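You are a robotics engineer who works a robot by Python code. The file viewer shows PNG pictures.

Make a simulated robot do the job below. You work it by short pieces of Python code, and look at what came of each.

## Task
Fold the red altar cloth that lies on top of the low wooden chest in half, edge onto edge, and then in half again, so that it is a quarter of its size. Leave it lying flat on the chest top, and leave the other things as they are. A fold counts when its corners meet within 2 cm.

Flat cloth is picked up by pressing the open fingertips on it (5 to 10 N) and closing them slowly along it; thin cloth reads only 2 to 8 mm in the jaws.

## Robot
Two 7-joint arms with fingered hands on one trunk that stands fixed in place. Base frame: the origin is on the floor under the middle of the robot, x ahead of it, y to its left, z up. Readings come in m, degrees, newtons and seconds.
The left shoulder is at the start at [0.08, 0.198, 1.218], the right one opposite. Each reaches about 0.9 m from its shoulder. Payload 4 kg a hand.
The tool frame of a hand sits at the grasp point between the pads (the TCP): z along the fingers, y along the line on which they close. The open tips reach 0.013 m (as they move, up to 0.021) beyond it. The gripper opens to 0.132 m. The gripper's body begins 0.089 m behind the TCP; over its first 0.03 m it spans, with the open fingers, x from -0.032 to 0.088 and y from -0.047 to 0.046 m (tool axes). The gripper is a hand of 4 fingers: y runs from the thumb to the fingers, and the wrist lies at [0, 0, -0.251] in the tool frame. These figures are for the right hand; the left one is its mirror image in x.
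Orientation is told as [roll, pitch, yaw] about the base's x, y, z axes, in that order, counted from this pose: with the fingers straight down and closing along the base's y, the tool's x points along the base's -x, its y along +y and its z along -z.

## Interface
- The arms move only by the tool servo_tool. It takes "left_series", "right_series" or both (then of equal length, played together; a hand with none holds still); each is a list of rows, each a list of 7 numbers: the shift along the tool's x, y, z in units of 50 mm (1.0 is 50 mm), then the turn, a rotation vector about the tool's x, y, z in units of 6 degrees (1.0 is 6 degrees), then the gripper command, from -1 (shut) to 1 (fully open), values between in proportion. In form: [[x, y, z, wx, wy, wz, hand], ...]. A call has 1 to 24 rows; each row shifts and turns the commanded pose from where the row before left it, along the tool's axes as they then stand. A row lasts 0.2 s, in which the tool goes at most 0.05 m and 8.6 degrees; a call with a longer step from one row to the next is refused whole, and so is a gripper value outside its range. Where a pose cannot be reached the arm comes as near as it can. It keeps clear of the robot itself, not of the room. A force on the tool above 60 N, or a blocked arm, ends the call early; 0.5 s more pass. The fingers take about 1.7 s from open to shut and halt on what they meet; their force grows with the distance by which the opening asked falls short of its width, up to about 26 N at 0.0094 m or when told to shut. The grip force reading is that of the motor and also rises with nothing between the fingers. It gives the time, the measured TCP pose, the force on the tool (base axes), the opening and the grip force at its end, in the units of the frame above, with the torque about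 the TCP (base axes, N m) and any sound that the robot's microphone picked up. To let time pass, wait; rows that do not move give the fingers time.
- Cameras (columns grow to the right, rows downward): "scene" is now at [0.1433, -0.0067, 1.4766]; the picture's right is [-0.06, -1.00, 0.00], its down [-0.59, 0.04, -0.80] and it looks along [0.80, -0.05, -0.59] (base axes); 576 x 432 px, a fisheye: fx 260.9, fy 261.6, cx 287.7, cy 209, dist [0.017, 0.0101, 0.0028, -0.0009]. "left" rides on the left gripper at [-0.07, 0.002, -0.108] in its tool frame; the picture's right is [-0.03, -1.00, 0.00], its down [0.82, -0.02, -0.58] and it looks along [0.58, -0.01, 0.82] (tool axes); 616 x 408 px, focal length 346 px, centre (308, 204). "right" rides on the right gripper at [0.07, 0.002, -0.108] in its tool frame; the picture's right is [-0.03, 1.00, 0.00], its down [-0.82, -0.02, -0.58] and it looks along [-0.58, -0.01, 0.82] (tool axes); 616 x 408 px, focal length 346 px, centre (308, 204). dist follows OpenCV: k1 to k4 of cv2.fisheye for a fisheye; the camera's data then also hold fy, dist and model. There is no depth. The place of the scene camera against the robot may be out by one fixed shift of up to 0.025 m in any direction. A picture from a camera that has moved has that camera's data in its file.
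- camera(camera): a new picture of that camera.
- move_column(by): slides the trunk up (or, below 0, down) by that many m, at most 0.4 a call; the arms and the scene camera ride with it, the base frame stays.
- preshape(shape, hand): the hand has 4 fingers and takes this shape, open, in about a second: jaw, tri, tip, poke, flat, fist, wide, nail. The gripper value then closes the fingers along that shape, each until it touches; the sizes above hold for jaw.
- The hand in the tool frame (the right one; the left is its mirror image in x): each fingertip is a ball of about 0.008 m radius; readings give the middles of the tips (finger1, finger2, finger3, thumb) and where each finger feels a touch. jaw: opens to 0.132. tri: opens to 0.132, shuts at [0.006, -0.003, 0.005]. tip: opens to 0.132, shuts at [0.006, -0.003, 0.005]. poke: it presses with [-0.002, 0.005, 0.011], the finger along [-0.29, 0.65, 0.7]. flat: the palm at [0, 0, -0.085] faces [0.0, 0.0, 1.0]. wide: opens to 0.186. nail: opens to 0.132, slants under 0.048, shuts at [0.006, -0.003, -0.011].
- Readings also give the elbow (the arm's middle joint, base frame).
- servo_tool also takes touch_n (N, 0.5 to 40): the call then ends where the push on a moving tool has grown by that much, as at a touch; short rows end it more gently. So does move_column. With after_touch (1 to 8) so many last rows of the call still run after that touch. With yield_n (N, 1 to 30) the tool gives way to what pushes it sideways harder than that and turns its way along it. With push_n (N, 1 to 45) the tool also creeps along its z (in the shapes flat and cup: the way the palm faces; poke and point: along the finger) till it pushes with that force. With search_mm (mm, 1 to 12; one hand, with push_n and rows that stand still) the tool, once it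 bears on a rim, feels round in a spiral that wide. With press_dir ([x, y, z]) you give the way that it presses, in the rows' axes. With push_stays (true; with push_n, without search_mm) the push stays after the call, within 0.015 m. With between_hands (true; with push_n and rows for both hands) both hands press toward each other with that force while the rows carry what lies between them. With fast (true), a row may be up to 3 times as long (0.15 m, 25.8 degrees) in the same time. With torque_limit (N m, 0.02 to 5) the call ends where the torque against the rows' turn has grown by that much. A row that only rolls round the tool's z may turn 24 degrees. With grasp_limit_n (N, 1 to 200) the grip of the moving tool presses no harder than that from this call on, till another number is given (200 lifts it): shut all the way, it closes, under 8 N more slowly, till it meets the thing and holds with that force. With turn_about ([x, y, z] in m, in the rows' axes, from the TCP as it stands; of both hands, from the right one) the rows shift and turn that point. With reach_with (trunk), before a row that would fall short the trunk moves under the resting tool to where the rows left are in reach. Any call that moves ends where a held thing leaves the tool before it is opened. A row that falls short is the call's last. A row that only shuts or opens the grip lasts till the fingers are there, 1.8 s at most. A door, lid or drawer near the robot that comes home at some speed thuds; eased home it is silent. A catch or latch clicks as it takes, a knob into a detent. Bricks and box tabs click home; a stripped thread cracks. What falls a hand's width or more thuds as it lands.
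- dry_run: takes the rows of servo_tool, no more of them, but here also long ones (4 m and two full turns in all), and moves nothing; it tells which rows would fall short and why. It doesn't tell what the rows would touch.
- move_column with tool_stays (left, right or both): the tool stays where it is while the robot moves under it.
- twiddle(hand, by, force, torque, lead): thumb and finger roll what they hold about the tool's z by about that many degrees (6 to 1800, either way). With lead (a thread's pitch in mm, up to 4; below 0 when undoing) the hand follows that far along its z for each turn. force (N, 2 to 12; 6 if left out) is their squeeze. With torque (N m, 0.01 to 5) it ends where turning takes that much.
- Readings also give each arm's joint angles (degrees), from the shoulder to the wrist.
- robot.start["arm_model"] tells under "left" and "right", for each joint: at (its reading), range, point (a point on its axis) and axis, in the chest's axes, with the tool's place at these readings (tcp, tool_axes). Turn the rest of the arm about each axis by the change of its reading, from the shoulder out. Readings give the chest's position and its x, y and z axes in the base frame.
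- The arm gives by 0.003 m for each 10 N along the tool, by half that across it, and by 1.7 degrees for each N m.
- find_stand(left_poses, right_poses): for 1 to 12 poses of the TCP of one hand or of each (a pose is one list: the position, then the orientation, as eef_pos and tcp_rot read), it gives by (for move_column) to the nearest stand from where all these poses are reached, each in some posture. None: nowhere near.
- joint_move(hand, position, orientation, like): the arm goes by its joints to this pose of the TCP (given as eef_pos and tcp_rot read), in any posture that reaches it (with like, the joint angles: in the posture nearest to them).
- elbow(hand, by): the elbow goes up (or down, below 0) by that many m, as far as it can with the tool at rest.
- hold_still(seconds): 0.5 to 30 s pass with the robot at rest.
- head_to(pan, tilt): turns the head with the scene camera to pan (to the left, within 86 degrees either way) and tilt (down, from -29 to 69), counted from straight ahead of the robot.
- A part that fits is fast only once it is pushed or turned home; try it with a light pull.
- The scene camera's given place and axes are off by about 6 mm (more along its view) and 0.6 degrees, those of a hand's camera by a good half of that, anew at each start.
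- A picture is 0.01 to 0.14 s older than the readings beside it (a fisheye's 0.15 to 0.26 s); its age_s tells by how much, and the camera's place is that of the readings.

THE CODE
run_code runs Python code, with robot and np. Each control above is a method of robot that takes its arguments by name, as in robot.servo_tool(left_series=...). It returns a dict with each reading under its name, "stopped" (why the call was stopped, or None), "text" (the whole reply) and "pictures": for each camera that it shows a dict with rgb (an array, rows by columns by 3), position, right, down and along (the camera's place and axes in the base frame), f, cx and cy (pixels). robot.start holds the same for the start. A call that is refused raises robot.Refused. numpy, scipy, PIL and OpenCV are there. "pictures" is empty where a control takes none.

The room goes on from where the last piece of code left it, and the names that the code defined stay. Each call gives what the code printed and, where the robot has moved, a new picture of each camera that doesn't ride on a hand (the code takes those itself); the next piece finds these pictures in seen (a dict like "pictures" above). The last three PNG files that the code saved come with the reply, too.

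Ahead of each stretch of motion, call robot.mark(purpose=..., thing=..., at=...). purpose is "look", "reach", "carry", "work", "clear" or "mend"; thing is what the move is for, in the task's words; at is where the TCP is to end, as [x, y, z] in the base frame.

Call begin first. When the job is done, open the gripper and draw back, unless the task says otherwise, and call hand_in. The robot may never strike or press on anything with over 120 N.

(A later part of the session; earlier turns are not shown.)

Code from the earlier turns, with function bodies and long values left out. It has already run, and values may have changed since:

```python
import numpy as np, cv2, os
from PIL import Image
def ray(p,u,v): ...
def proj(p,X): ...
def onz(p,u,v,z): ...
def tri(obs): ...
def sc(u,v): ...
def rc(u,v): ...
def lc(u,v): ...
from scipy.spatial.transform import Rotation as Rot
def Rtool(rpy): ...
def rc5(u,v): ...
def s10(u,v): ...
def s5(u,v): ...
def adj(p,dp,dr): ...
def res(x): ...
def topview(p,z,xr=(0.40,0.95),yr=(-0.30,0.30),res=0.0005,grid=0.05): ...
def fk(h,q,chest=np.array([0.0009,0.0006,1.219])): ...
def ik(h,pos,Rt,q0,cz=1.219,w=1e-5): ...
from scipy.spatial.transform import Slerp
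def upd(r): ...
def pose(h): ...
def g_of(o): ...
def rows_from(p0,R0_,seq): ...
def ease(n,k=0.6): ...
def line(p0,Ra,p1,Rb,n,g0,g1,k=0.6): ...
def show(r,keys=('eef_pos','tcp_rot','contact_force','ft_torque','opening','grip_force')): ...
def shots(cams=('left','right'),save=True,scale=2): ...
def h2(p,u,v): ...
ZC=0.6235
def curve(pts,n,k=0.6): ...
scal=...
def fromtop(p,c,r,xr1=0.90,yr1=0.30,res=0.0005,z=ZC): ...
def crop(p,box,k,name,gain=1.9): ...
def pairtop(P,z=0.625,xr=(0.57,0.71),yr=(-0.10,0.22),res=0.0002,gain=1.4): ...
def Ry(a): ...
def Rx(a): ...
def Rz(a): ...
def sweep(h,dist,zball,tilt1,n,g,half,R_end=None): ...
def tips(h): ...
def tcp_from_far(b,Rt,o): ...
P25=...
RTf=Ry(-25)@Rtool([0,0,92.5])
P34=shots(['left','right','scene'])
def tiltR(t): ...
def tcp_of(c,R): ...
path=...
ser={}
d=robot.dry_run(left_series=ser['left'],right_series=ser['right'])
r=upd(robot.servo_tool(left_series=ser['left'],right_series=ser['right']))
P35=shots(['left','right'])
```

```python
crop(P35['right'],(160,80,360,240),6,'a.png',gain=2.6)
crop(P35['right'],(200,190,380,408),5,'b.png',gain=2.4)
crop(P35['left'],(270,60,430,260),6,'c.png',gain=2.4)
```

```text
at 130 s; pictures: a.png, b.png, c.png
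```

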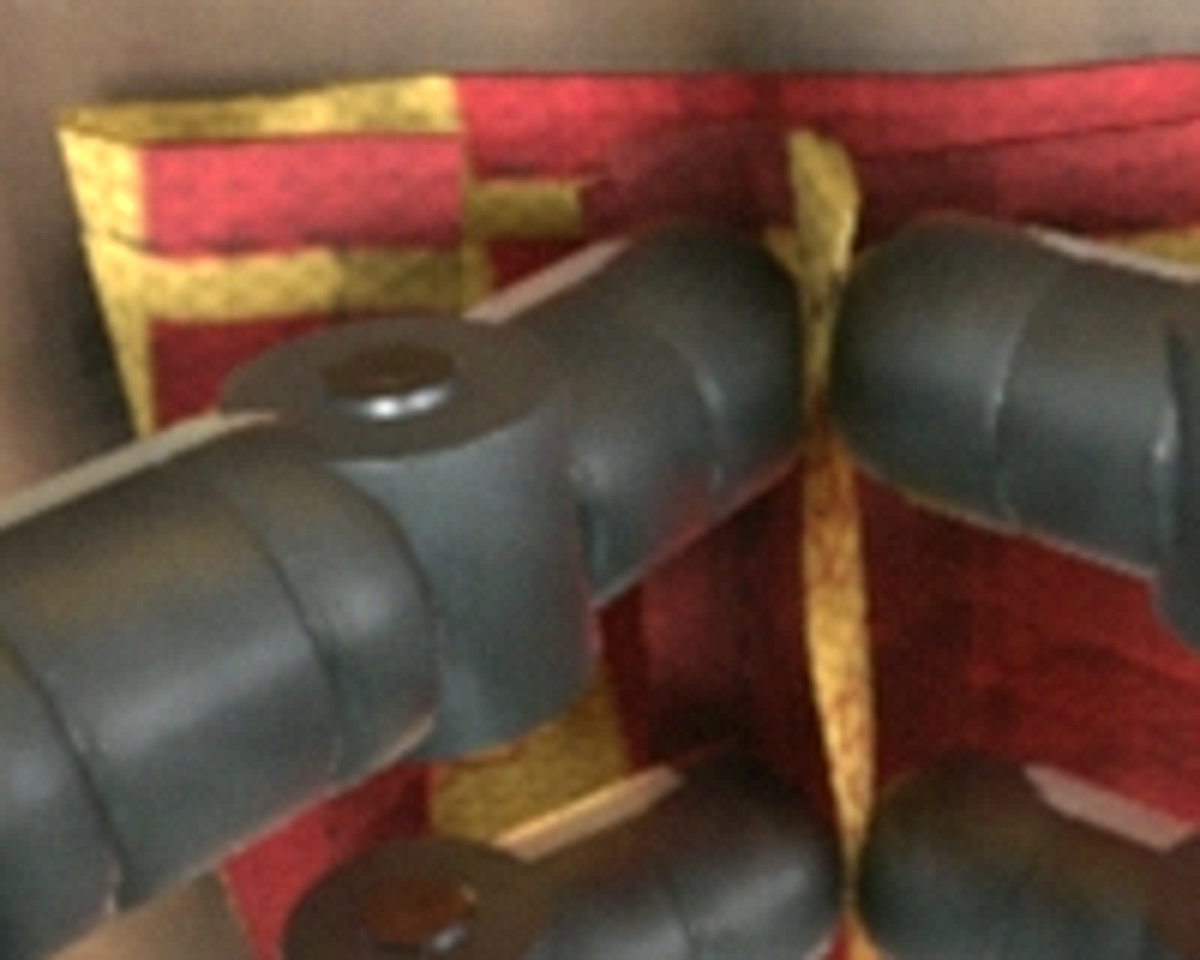

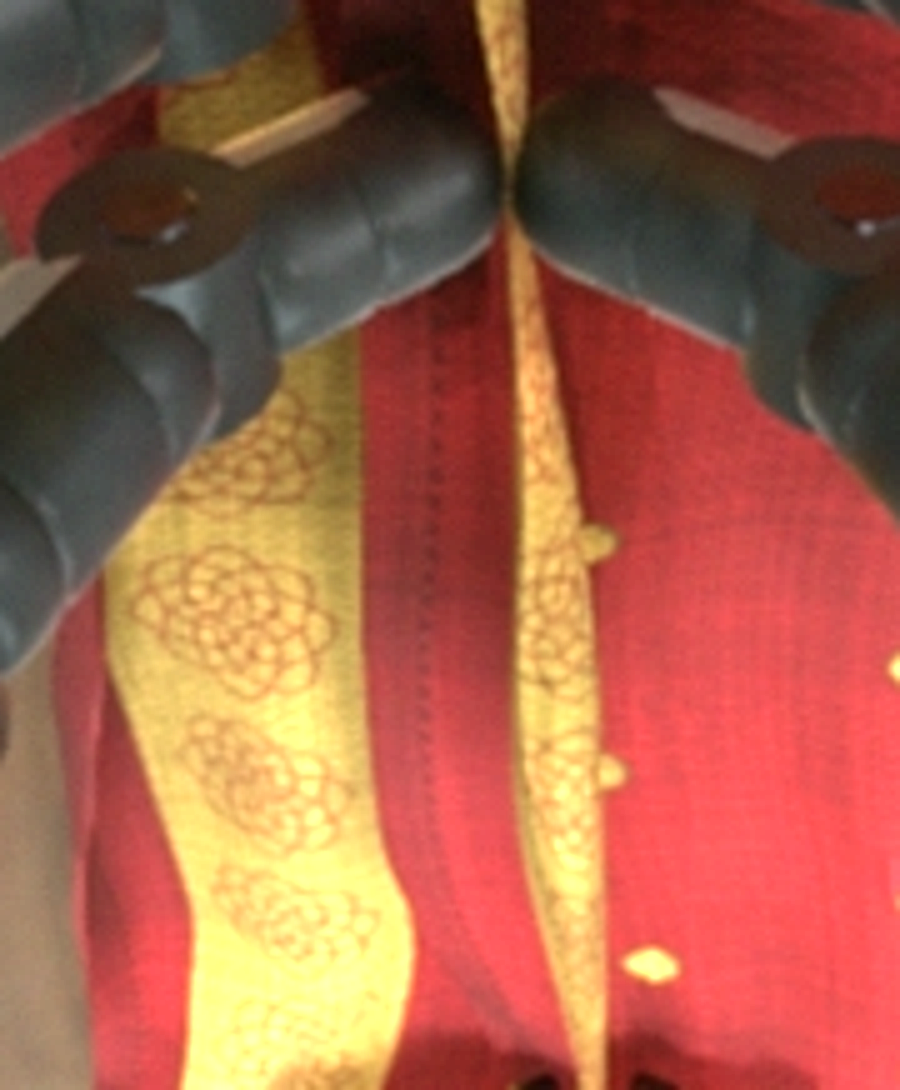

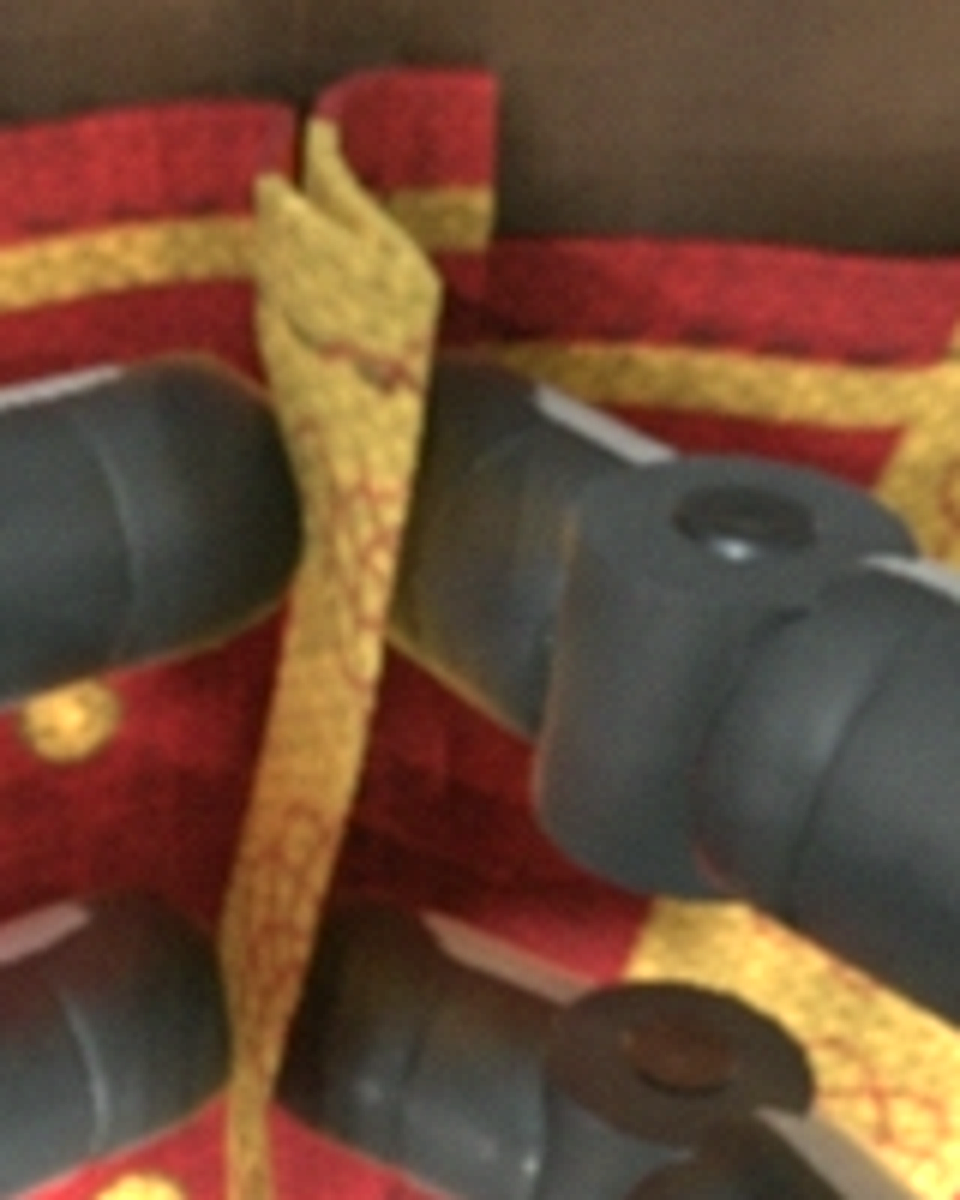

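```python
L=P35['left'];Rr=P35['right']
for z in (0.625,0.630):
    print('L upper corner',z,onz(*h2(L,705,145),z))
for uv in [(710,201),(865,205),(1047,205),(1103,203)]:
    print('L lower edge',uv,onz(*h2(L,*uv),0.6235))
for uv in [(70,180),(130,160),(250,163)]:
    print('L crease end',uv,onz(*h2(L,*uv),0.626))
print('R upper flap side',onz(*h2(Rr,555,203),0.626),onz(*h2(Rr,520,222),0.626))
for uv in [(470,185),(560,184),(800,168),(1100,145)]:
    print('R lower edge',uv,onz(*h2(Rr,*uv),0.6235))
print('R curl tip',[onz(*h2(Rr,474,204),z) for z in (0.628,0.632,0.636)])
print('R curl crease',[onz(*h2(Rr,340,202),z) for z in (0.628,0.632,0.636,0.64)])
print(tri([h2(Rr,474,204),h2(P34['right'],572,139)]))
print(tri([h2(Rr,340,202),h2(P34['right'],482,123)]))
print(tri([h2(Rr,470,186),h2(P34['right'],582,124)]))
print(tri([h2(L,1103,203),h2(P34['left'],866,113)]))
print(tri([h2(L,865,205),h2(P34['left'],738,143)]))
```

```text
L upper corner 0.625 [0.5903 0.21   0.625 ]
L upper corner 0.63 [0.5896 0.2113 0.63  ]
L lower edge (710, 201) [0.5929 0.2    0.6235]
L lower edge (865, 205) [0.6211 0.2012 0.6235]
L lower edge (1047, 205) [0.6542 0.2035 0.6235]
L lower edge (1103, 203) [0.6642 0.2045 0.6235]
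L crease end (70, 180) [0.4807 0.1968 0.626 ]
L crease end (130, 160) [0.4923 0.2011 0.626 ]
L crease end (250, 163) [0.5126 0.202  0.626 ]
R upper flap side [ 0.6061 -0.0725  0.626 ] [ 0.6127 -0.0688  0.626 ]
R lower edge (470, 185) [ 0.6217 -0.0747  0.6235]
R lower edge (560, 184) [ 0.6053 -0.0752  0.6235]
R lower edge (800, 168) [ 0.5622 -0.0789  0.6235]
R lower edge (1100, 145) [ 0.5102 -0.0839  0.6235]
R curl tip [array([ 0.6204, -0.0728,  0.628 ]), array([ 0.6196, -0.0742,  0.632 ]), array([ 0.6188, -0.0756,  0.636 ])]
R curl crease [array([ 0.6443, -0.0726,  0.628 ]), array([ 0.6427, -0.0741,  0.632 ]), array([ 0.6411, -0.0755,  0.636 ]), array([ 0.6395, -0.0769,  0.64  ])]
(array([ 0.6218, -0.0702,  0.622 ]), [0.0004, 0.0004])
(array([ 0.6468, -0.0705,  0.6217]), [0.0001, 0.0001])
(array([ 0.624 , -0.0711,  0.6129]), [0.0001, 0.0001])
(array([0.6694, 0.203 , 0.616 ]), [0.0006, 0.0006])
(array([0.6187, 0.2024, 0.6302]), [0.0009, 0.0009])
at 130 s; pictures: none, as the robot has not moved
```

```python
R0=tiltR(0)
ser={}
pl,Rl=pose('left'); pr,Rr_=pose('right')
tl=[(0.579,0.169,0.6382),(0.582,0.168,0.638),(0.587,0.167,0.638),(0.593,0.1665,0.638),(0.598,0.166,0.638),(0.601,0.166,0.638)]
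tr=[(0.595,-0.043,0.640),(0.598,-0.0435,0.6372),(0.603,-0.044,0.637),(0.609,-0.0445,0.637),(0.614,-0.045,0.637),(0.617,-0.045,0.637)]
ser['left']=rows_from(pl,Rl,[(np.array(t),R0,-1) for t in tl])
ser['right']=rows_from(pr,Rr_,[(np.array(t),R0,-1) for t in tr])
robot.mark(purpose='work',thing='red altar cloth',at=[0.632,-0.045,0.637])
r=upd(robot.servo_tool(left_series=ser['left'],right_series=ser['right'])); show(r)
print(tips('left'),tips('right'))
P36=shots(['left','right'])
crop(P36['right'],(160,80,360,240),6,'a.png',gain=2.6)
```

```text
Traceback (most recent call last):
  File "code61", line 9, in <module>
    r=upd(robot.servo_tool(left_series=ser['left'],right_series=ser['right'])); show(r)
          ~~~~~~~~~~~~~~~~^^^^^^^^^^^^^^^^^^^^^^^^^^^^^^^^^^^^^^^^^^^^^^^^^^^
Refused: row 1 steps farther than a row can; nothing moved
at 130 s; pictures: scene
```

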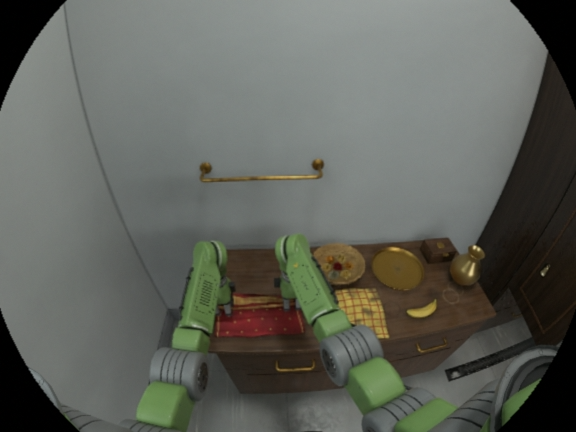

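```python
R0=np.diag([-1.,1.,-1.])
RV=tiltR(0); print(RV, pose('left'))
pl,Rl=pose('left'); pr,Rr_=pose('right')
ser={}
ser['left']=rows_from(pl,Rl,[(np.array(t),RV,-1) for t in tl])
ser['right']=rows_from(pr,Rr_,[(np.array(t),RV,-1) for t in tr])
print(np.round(ser['left'],2),np.round(ser['right'],2))
assert np.abs(np.array(ser['left'])[:,3:6]).max()<0.2 and abs(RV[2,2]+1)<1e-6 and RV[0,1]<-0.99
r=upd(robot.servo_tool(left_series=ser['left'],right_series=ser['right'])); show(r)
print(tips('left'),tips('right'))
P36=shots(['left','right'])
crop(P36['right'],(160,80,360,240),6,'a.png',gain=2.6)
```

```text
[[ 0.0436 -0.999   0.    ]
 [-0.999  -0.0436  0.    ]
 [ 0.      0.     -1.    ]] (array([0.5776, 0.1699, 0.6385]), array([[ 0.0419, -0.9991,  0.0018],
       [-0.9991, -0.0419, -0.0017],
       [ 0.0017, -0.0017, -1.    ]]))
[[ 0.02 -0.03  0.01 -0.02 -0.02 -0.02 -1.  ]
 [ 0.02 -0.06  0.    0.    0.    0.   -1.  ]
 [ 0.02 -0.1   0.    0.    0.    0.   -1.  ]
 [ 0.02 -0.12  0.    0.    0.    0.   -1.  ]
 [ 0.01 -0.1   0.    0.    0.    0.   -1.  ]
 [ 0.   -0.06  0.    0.    0.    0.   -1.  ]] [[ 0.   -0.02  0.06 -0.03  0.05 -0.   -1.  ]
 [ 0.01 -0.06  0.06  0.    0.    0.   -1.  ]
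 [ 0.01 -0.1   0.    0.    0.    0.   -1.  ]
 [ 0.02 -0.12  0.    0.    0.    0.   -1.  ]
 [ 0.01 -0.1   0.    0.    0.    0.   -1.  ]
 [ 0.   -0.06  0.    0.    0.    0.   -1.  ]]
t 134.6 stopped None chest [0.0037, 0.0004, 1.1092]
left eef_pos=[0.6021, 0.1664, 0.6385] tcp_rot=[-0.1, 0.0, 92.5] contact_force=[0.0, -1.8, 0.0] ft_torque=[-0.01, -0.03, -0.01] opening=0.0094 grip_force=18.7
right eef_pos=[0.6172, -0.0472, 0.6351] tcp_rot=[-0.1, 0.1, 92.5] contact_force=[-1.2, 1.7, 2.4] ft_torque=[-0.01, -0.03, 0.0] opening=0.007 grip_force=14.7
[[0.5965 0.1845 0.6367]
 [0.5947 0.1478 0.6356]
 [0.6097 0.149  0.6362]
 [0.6117 0.1859 0.6361]] [[ 0.6119 -0.0647  0.6326]
 [ 0.6091 -0.0298  0.6315]
 [ 0.6248 -0.0293  0.6311]
 [ 0.6267 -0.0646  0.6309]]
at 135 s; pictures: scene, left.png, right.png, a.png
```

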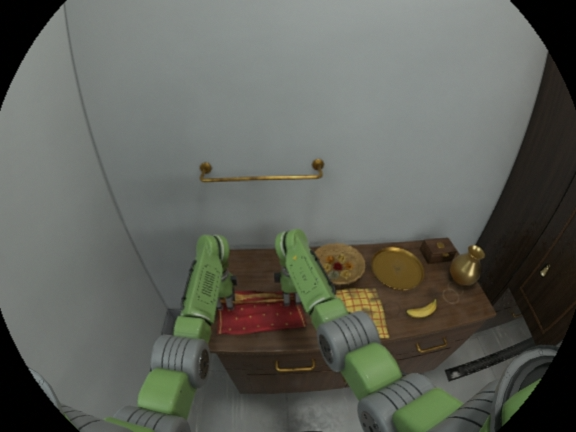

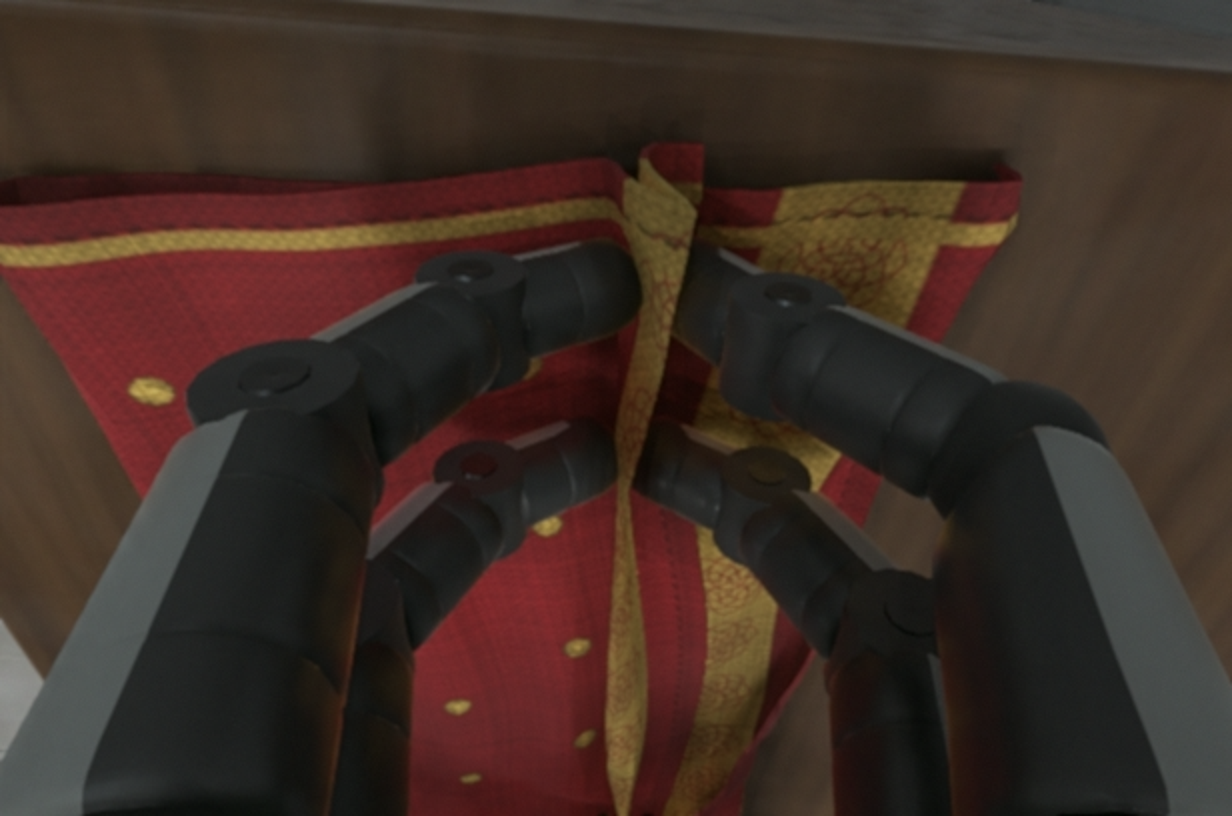

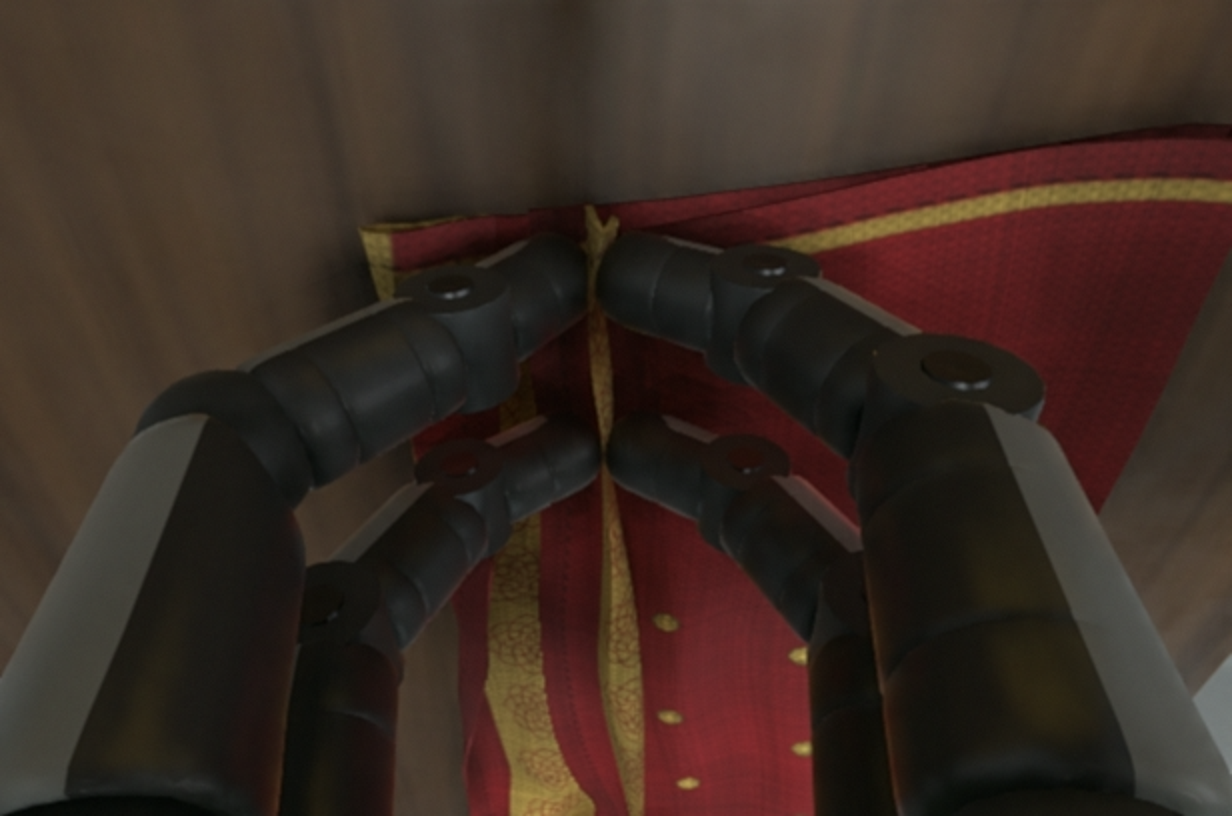

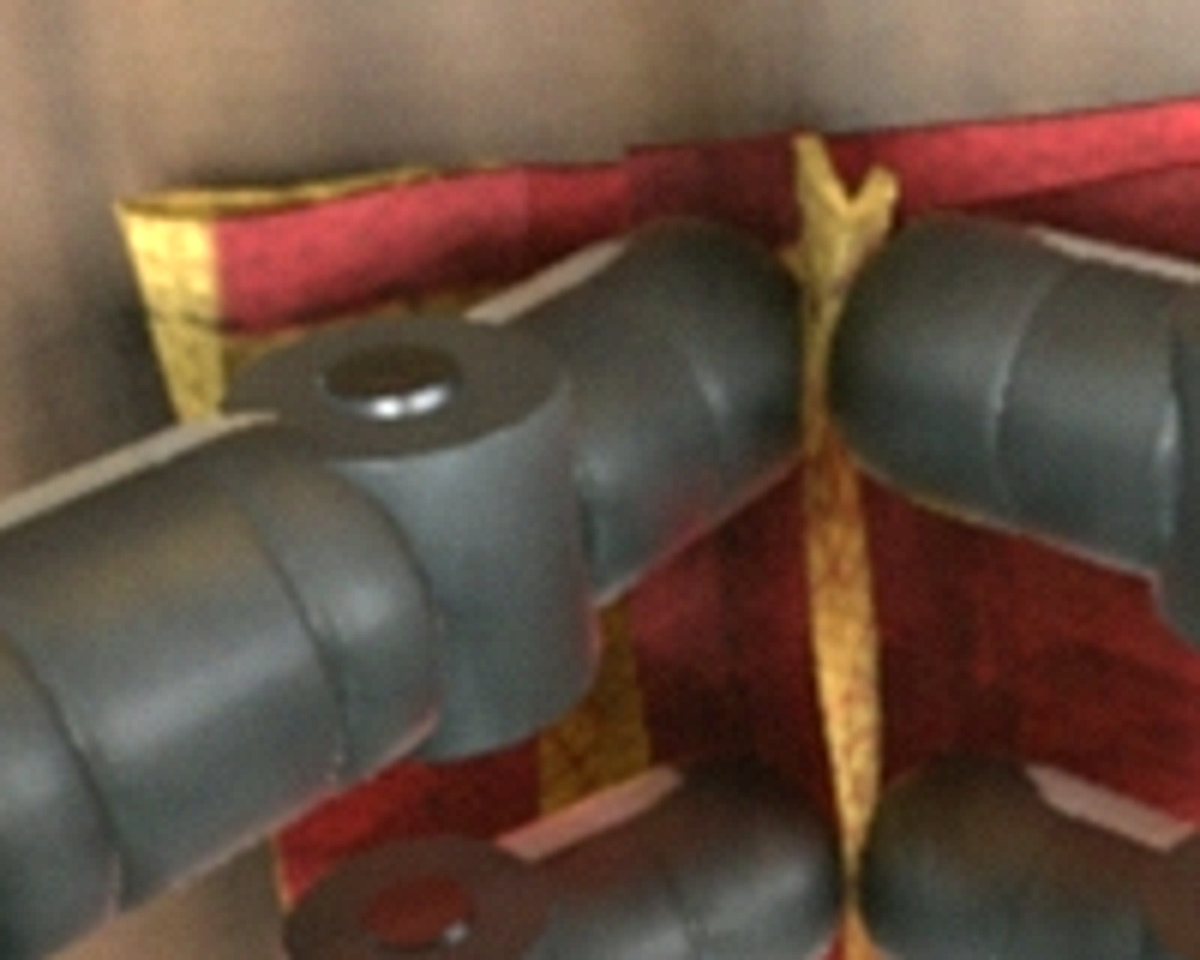

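```python
S36=robot.camera(camera='scene')['pictures']['scene']
crop(S36,(195,270,335,355),9,'a.png',gain=1.6)
pairtop(P36,z=0.625,xr=(0.46,0.71),yr=(-0.12,0.23),res=0.0003).save('b.png')
L=P36['left'];Rp=P36['right']
print('L upper corner',onz(*h2(L,703,145),0.627))
for uv in [(705,191),(780,189),(963,182),(1020,180)]:
    print('L lower edge',uv,onz(*h2(L,*uv),0.6235))
print('R curl crease',onz(*h2(Rp,360,228),0.630),'tip',onz(*h2(Rp,495,215),0.630),'flap',onz(*h2(Rp,530,210),0.625))
for uv in [(700,197),(900,170),(1160,126)]:
    print('R lower edge',uv,onz(*h2(Rp,*uv),0.6235))
```

```text
L upper corner [0.614  0.2079 0.627 ]
L lower edge (705, 191) [0.616  0.1992 0.6235]
L lower edge (780, 189) [0.6292 0.2004 0.6235]
L lower edge (963, 182) [0.6612 0.2038 0.6235]
L lower edge (1020, 180) [0.6712 0.2049 0.6235]
R curl crease [ 0.6607 -0.0729  0.63  ] tip [ 0.6376 -0.0755  0.63  ] flap [ 0.6323 -0.0748  0.625 ]
R lower edge (700, 197) [ 0.6027 -0.0771  0.6235]
R lower edge (900, 170) [ 0.569  -0.0823  0.6235]
R lower edge (1160, 126) [ 0.5279 -0.0901  0.6235]
at 138 s; pictures: a.png, b.png
```

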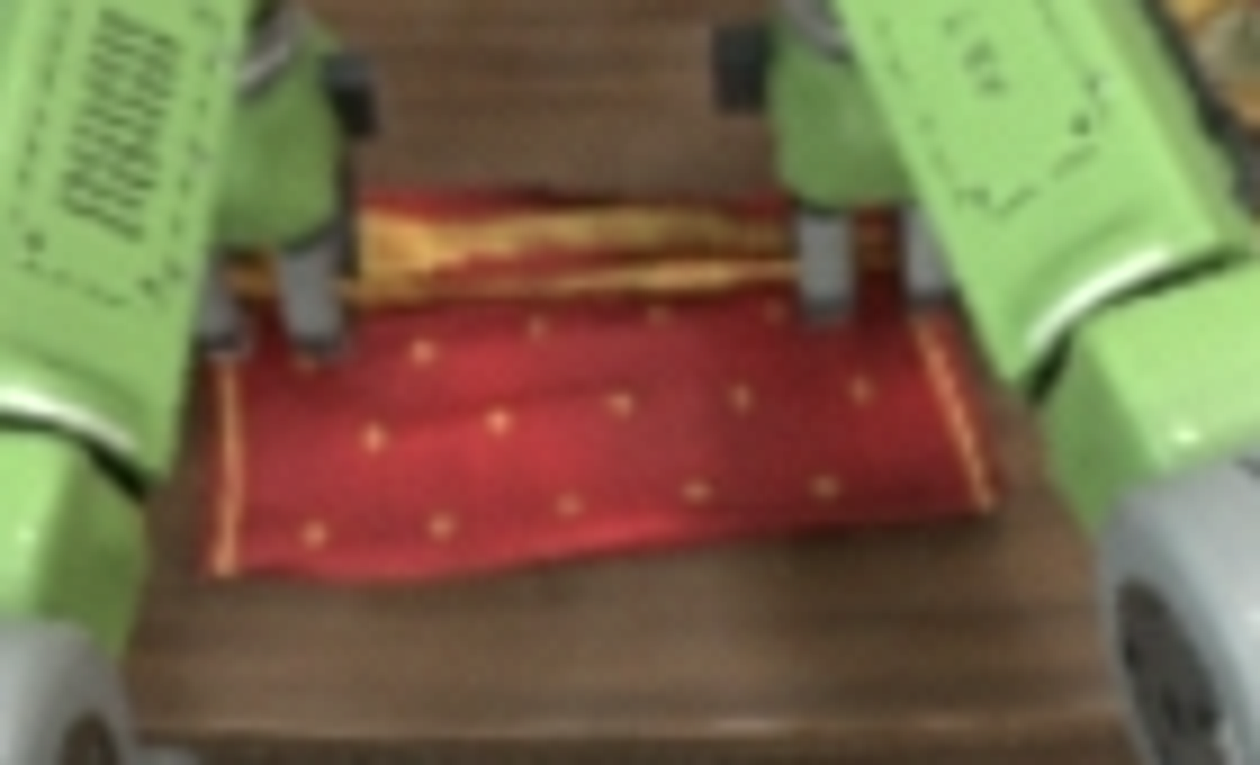

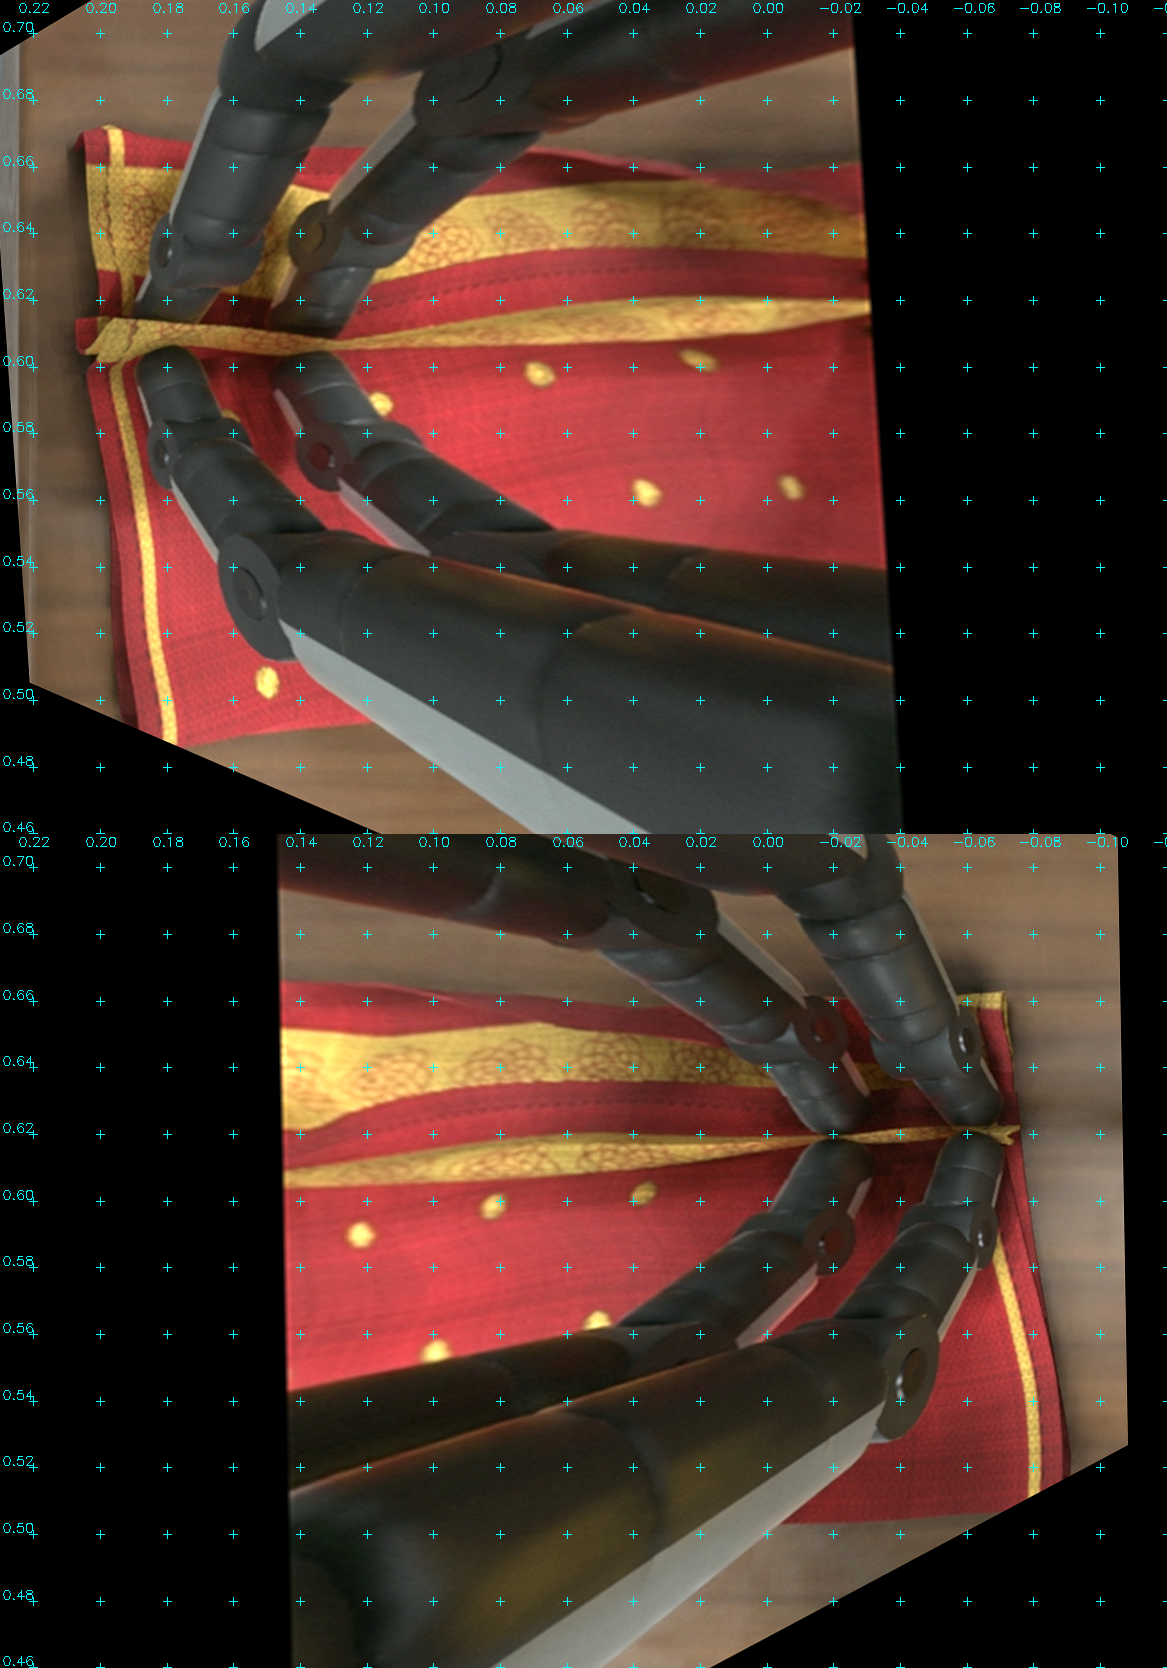

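```python
names=[k for k,v in globals().items() if isinstance(v,dict) and ('left' in v or 'right' in v) and isinstance(v.get('left',v.get('right')),dict) and 'rgb' in v.get('left',v.get('right'))]
print(names)
th=[]
for k in names:
    v=globals()[k]
    row=[]
    for c in ['left','right']:
        if c in v:
            im=Image.fromarray(v[c]['rgb']).resize((231,153)).point(lambda q:min(255,int(q*1.5)))
            a=np.array(im); cv2.putText(a,k+c[0],(3,14),0,0.5,(0,255,255),1); th.append(a)
while len(th)%8: th.append(np.zeros_like(th[0]))
Image.fromarray(np.vstack([np.hstack(th[i:i+8]) for i in range(0,len(th),8)])).save('a.png')
```

```text
['P0', 'P1', 'P2', 'P3', 'P4', 'P5', 'P6', 'P7', 'P8', 'P9', 'P10', 'P11', 'P12', 'P13', 'P14', 'P15', 'P16', 'P17', 'P18', 'P19', 'P20', 'P21', 'P22', 'P23', 'P24', 'P25', 'P26', 'P27', 'P28', 'P29', 'P30', 'P31', 'P32', 'P33', 'P34', 'P35', 'P36']
at 138 s; pictures: a.png
```

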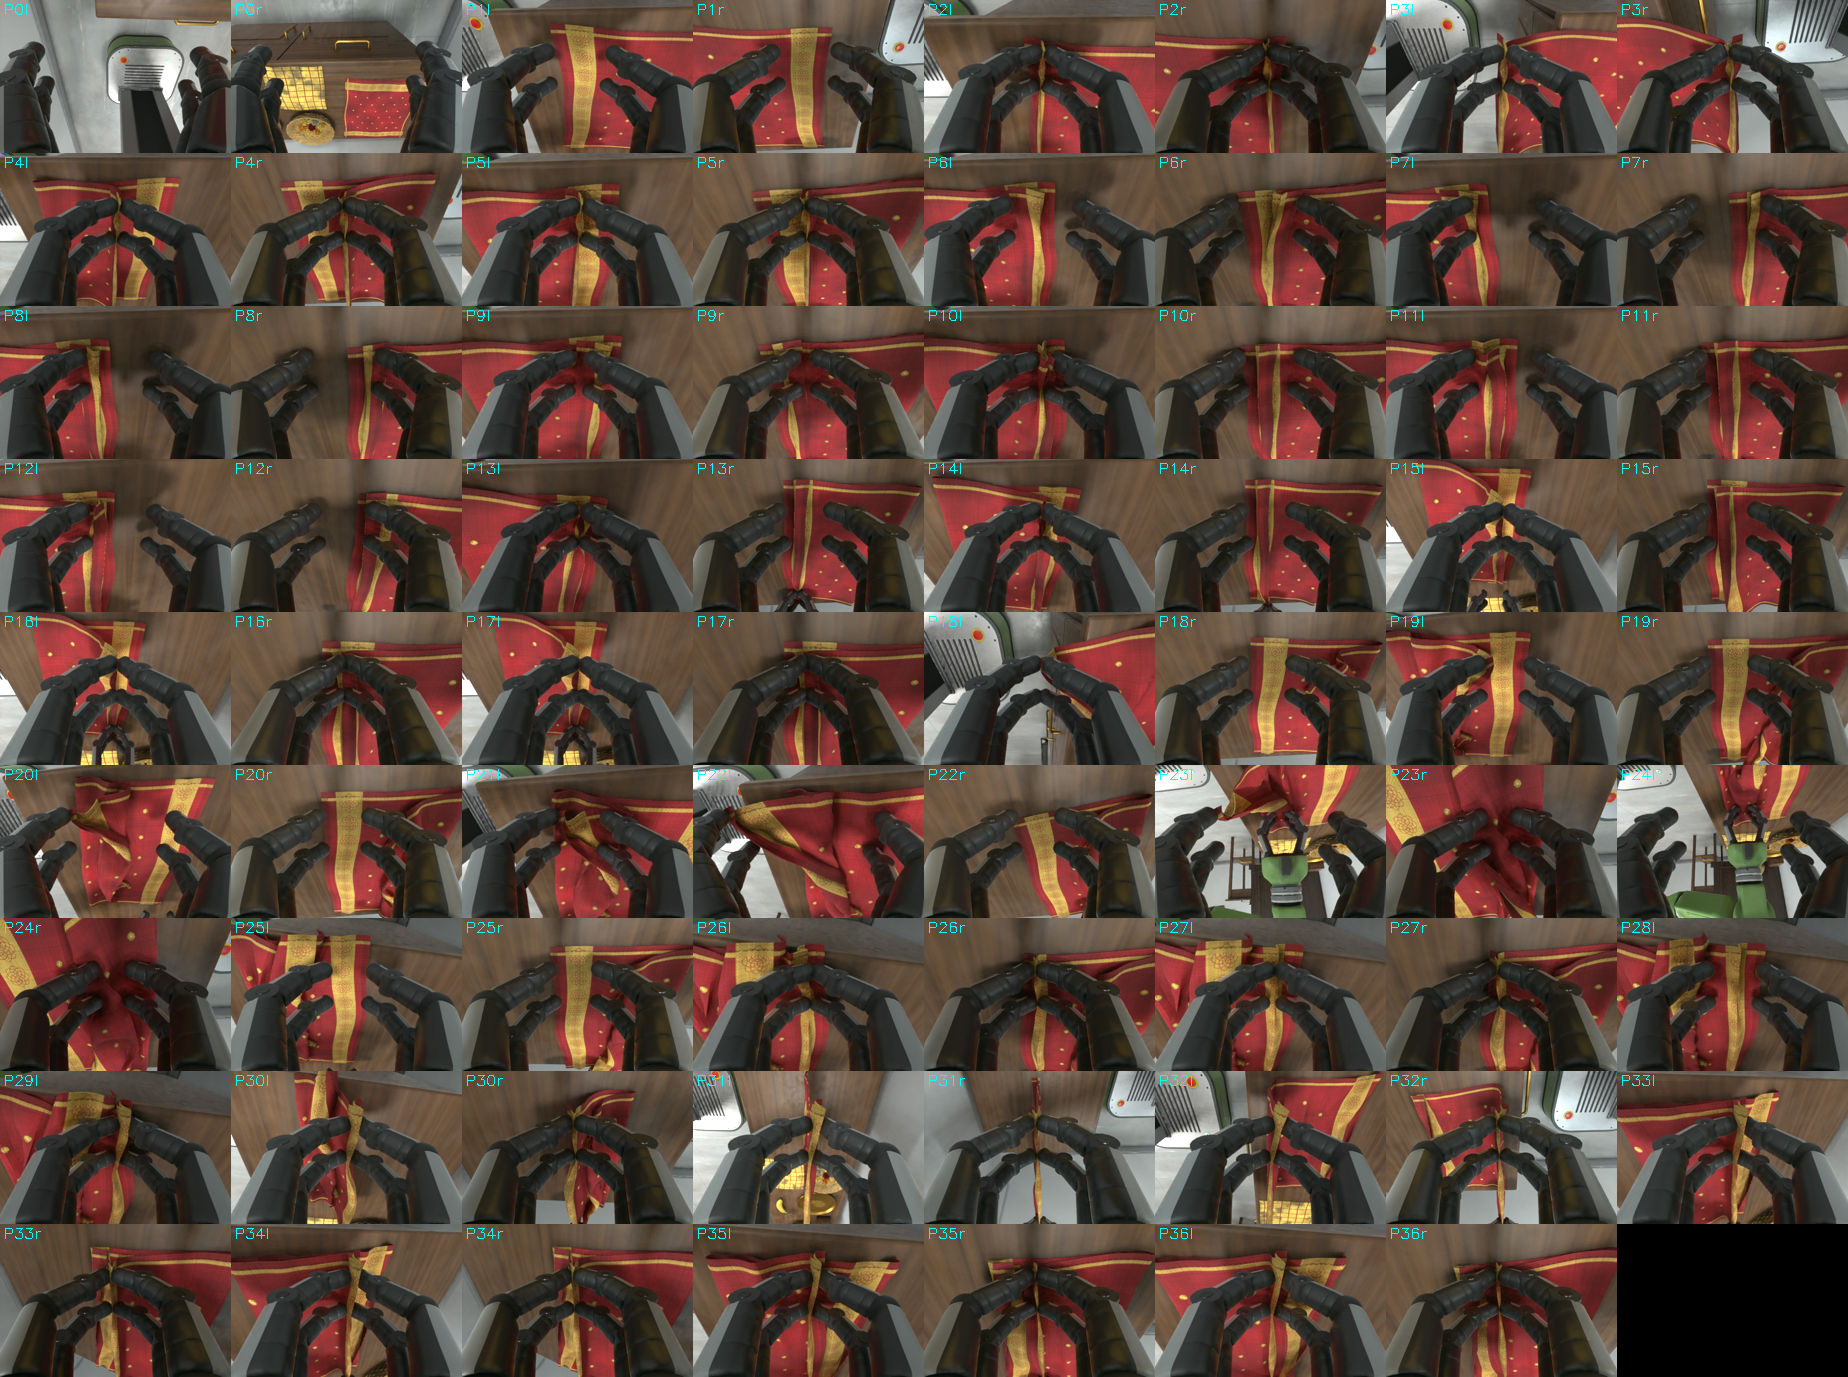

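```python
print(P25['left']['position'],P25['right']['position'])
pairtop(P25,z=0.6235,xr=(0.50,0.70),yr=(-0.12,0.23),res=0.0003).save('b.png')
```

```text
[0.6218 0.2593 0.7884] [ 0.6513 -0.0936  0.7786]
at 138 s; pictures: b.png
```

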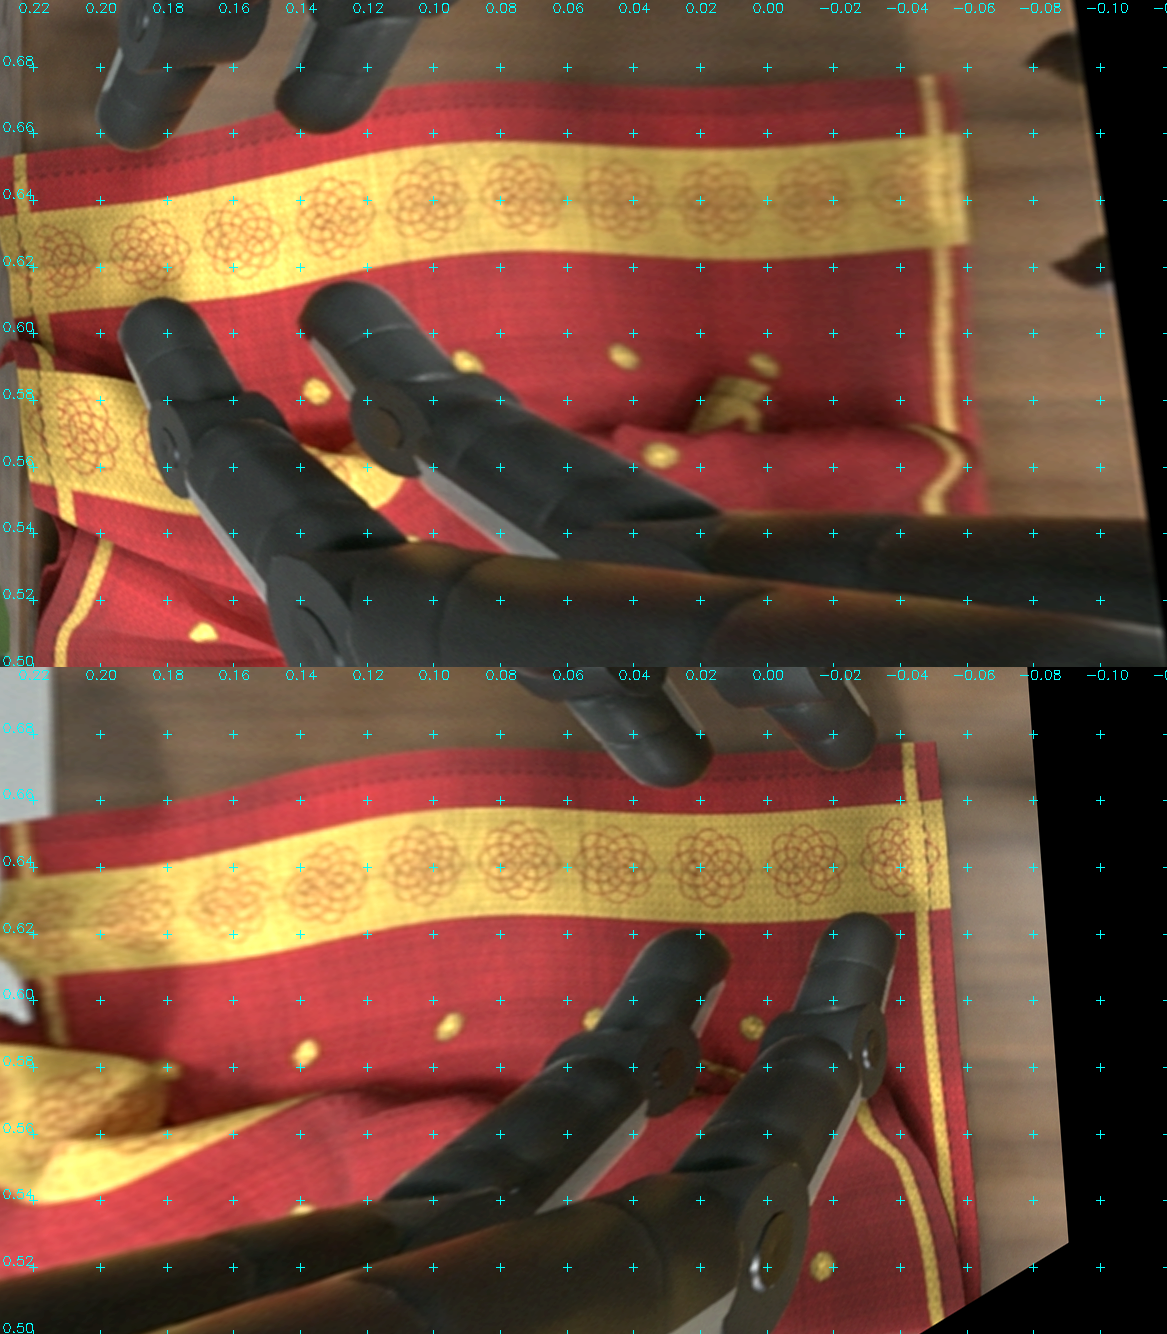

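```python
fwd=np.array([0.999,0.0436,0])
ser={}
for h in ['left','right']:
    p,R=pose(h); seq=[]; q=p.copy()
    if h=='left':
        for d in [(0.003,-0.0005,0),(0.004,-0.001,-0.001),(0.001,0,-0.003)]:
            q=q+np.array(d); seq.append((q.copy(),R,-1))
    else:
        for i in range(3): seq.append((q.copy(),R,-1))
    o=0.008; seq.append((q.copy(),R,g_of(o)))
    for i in range(14):
        o+=0.006; q=q+fwd*0.003; seq.append((q.copy(),R,g_of(o)))
    for dz in [0.004,0.010,0.016,0.018,0.014,0.006]:
        q=q+np.array([0,0,dz])-fwd*(0.006 if dz>0.012 else 0); seq.append((q.copy(),R,g_of(o)))
    ser[h]=rows_from(p,R,seq); print(h,q)
d=robot.dry_run(left_series=ser['left'],right_series=ser['right']); print(d['text'][:300])
assert d['text'].startswith('every row')
robot.mark(purpose='work',thing='red altar cloth',at=[0.641,-0.046,0.703])
r=upd(robot.servo_tool(left_series=ser['left'],right_series=ser['right'])); show(r)
print(r['text'][:300])
P37=shots(['left','right'])
pairtop(P37,z=0.625,xr=(0.52,0.73),yr=(-0.12,0.23),res=0.0003).save('b.png')
```

```text
left [0.6341 0.1659 0.7025]
right [ 0.6412 -0.0462  0.7031]
every row is in reach
left fingertips at the last pose, as now bent (base frame): [[0.628, 0.183, 0.7], [0.627, 0.147, 0.699], [0.642, 0.148, 0.699], [0.643, 0.185, 0.699]]
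right fingertips at the last pose, as now bent (base frame): [[0.635, -0.064, 0.7], [0.633, -0.028, 0.7], [0.648, -0.027, 0.699
t 146.8 stopped None chest [0.0039, 0.0003, 1.1094]
left eef_pos=[0.6335, 0.1654, 0.7018] tcp_rot=[0.1, 0.0, 92.4] contact_force=[0.2, 0.2, -0.6] ft_torque=[0.0, -0.01, -0.01] opening=0.092 grip_force=0.1
right eef_pos=[0.641, -0.0448, 0.7053] tcp_rot=[0.0, 0.0, 92.5] contact_force=[-1.0, 0.8, -0.2] ft_torque=[-0.06, 0.01, 0.01] opening=0.0925 grip_force=0.1
time_s: 146.8
left_eef_pos: [0.6335, 0.1654, 0.7018]
left_tcp_rot: [0.1, 0.0, 92.4]
left_contact_force: [0.2, 0.2, -0.6]
left_ft_torque: [0.0, -0.01, -0.01]
left_opening: 0.092
left_grip_force: 0.1
left_shape: jaw
left_fingertips: [[-0.018, 0.0538, 0.0049], [0.0177, 0.0542, 0.0049], [0.0189, -0.0536
at 147 s; pictures: scene, left.png, right.png, b.png
```

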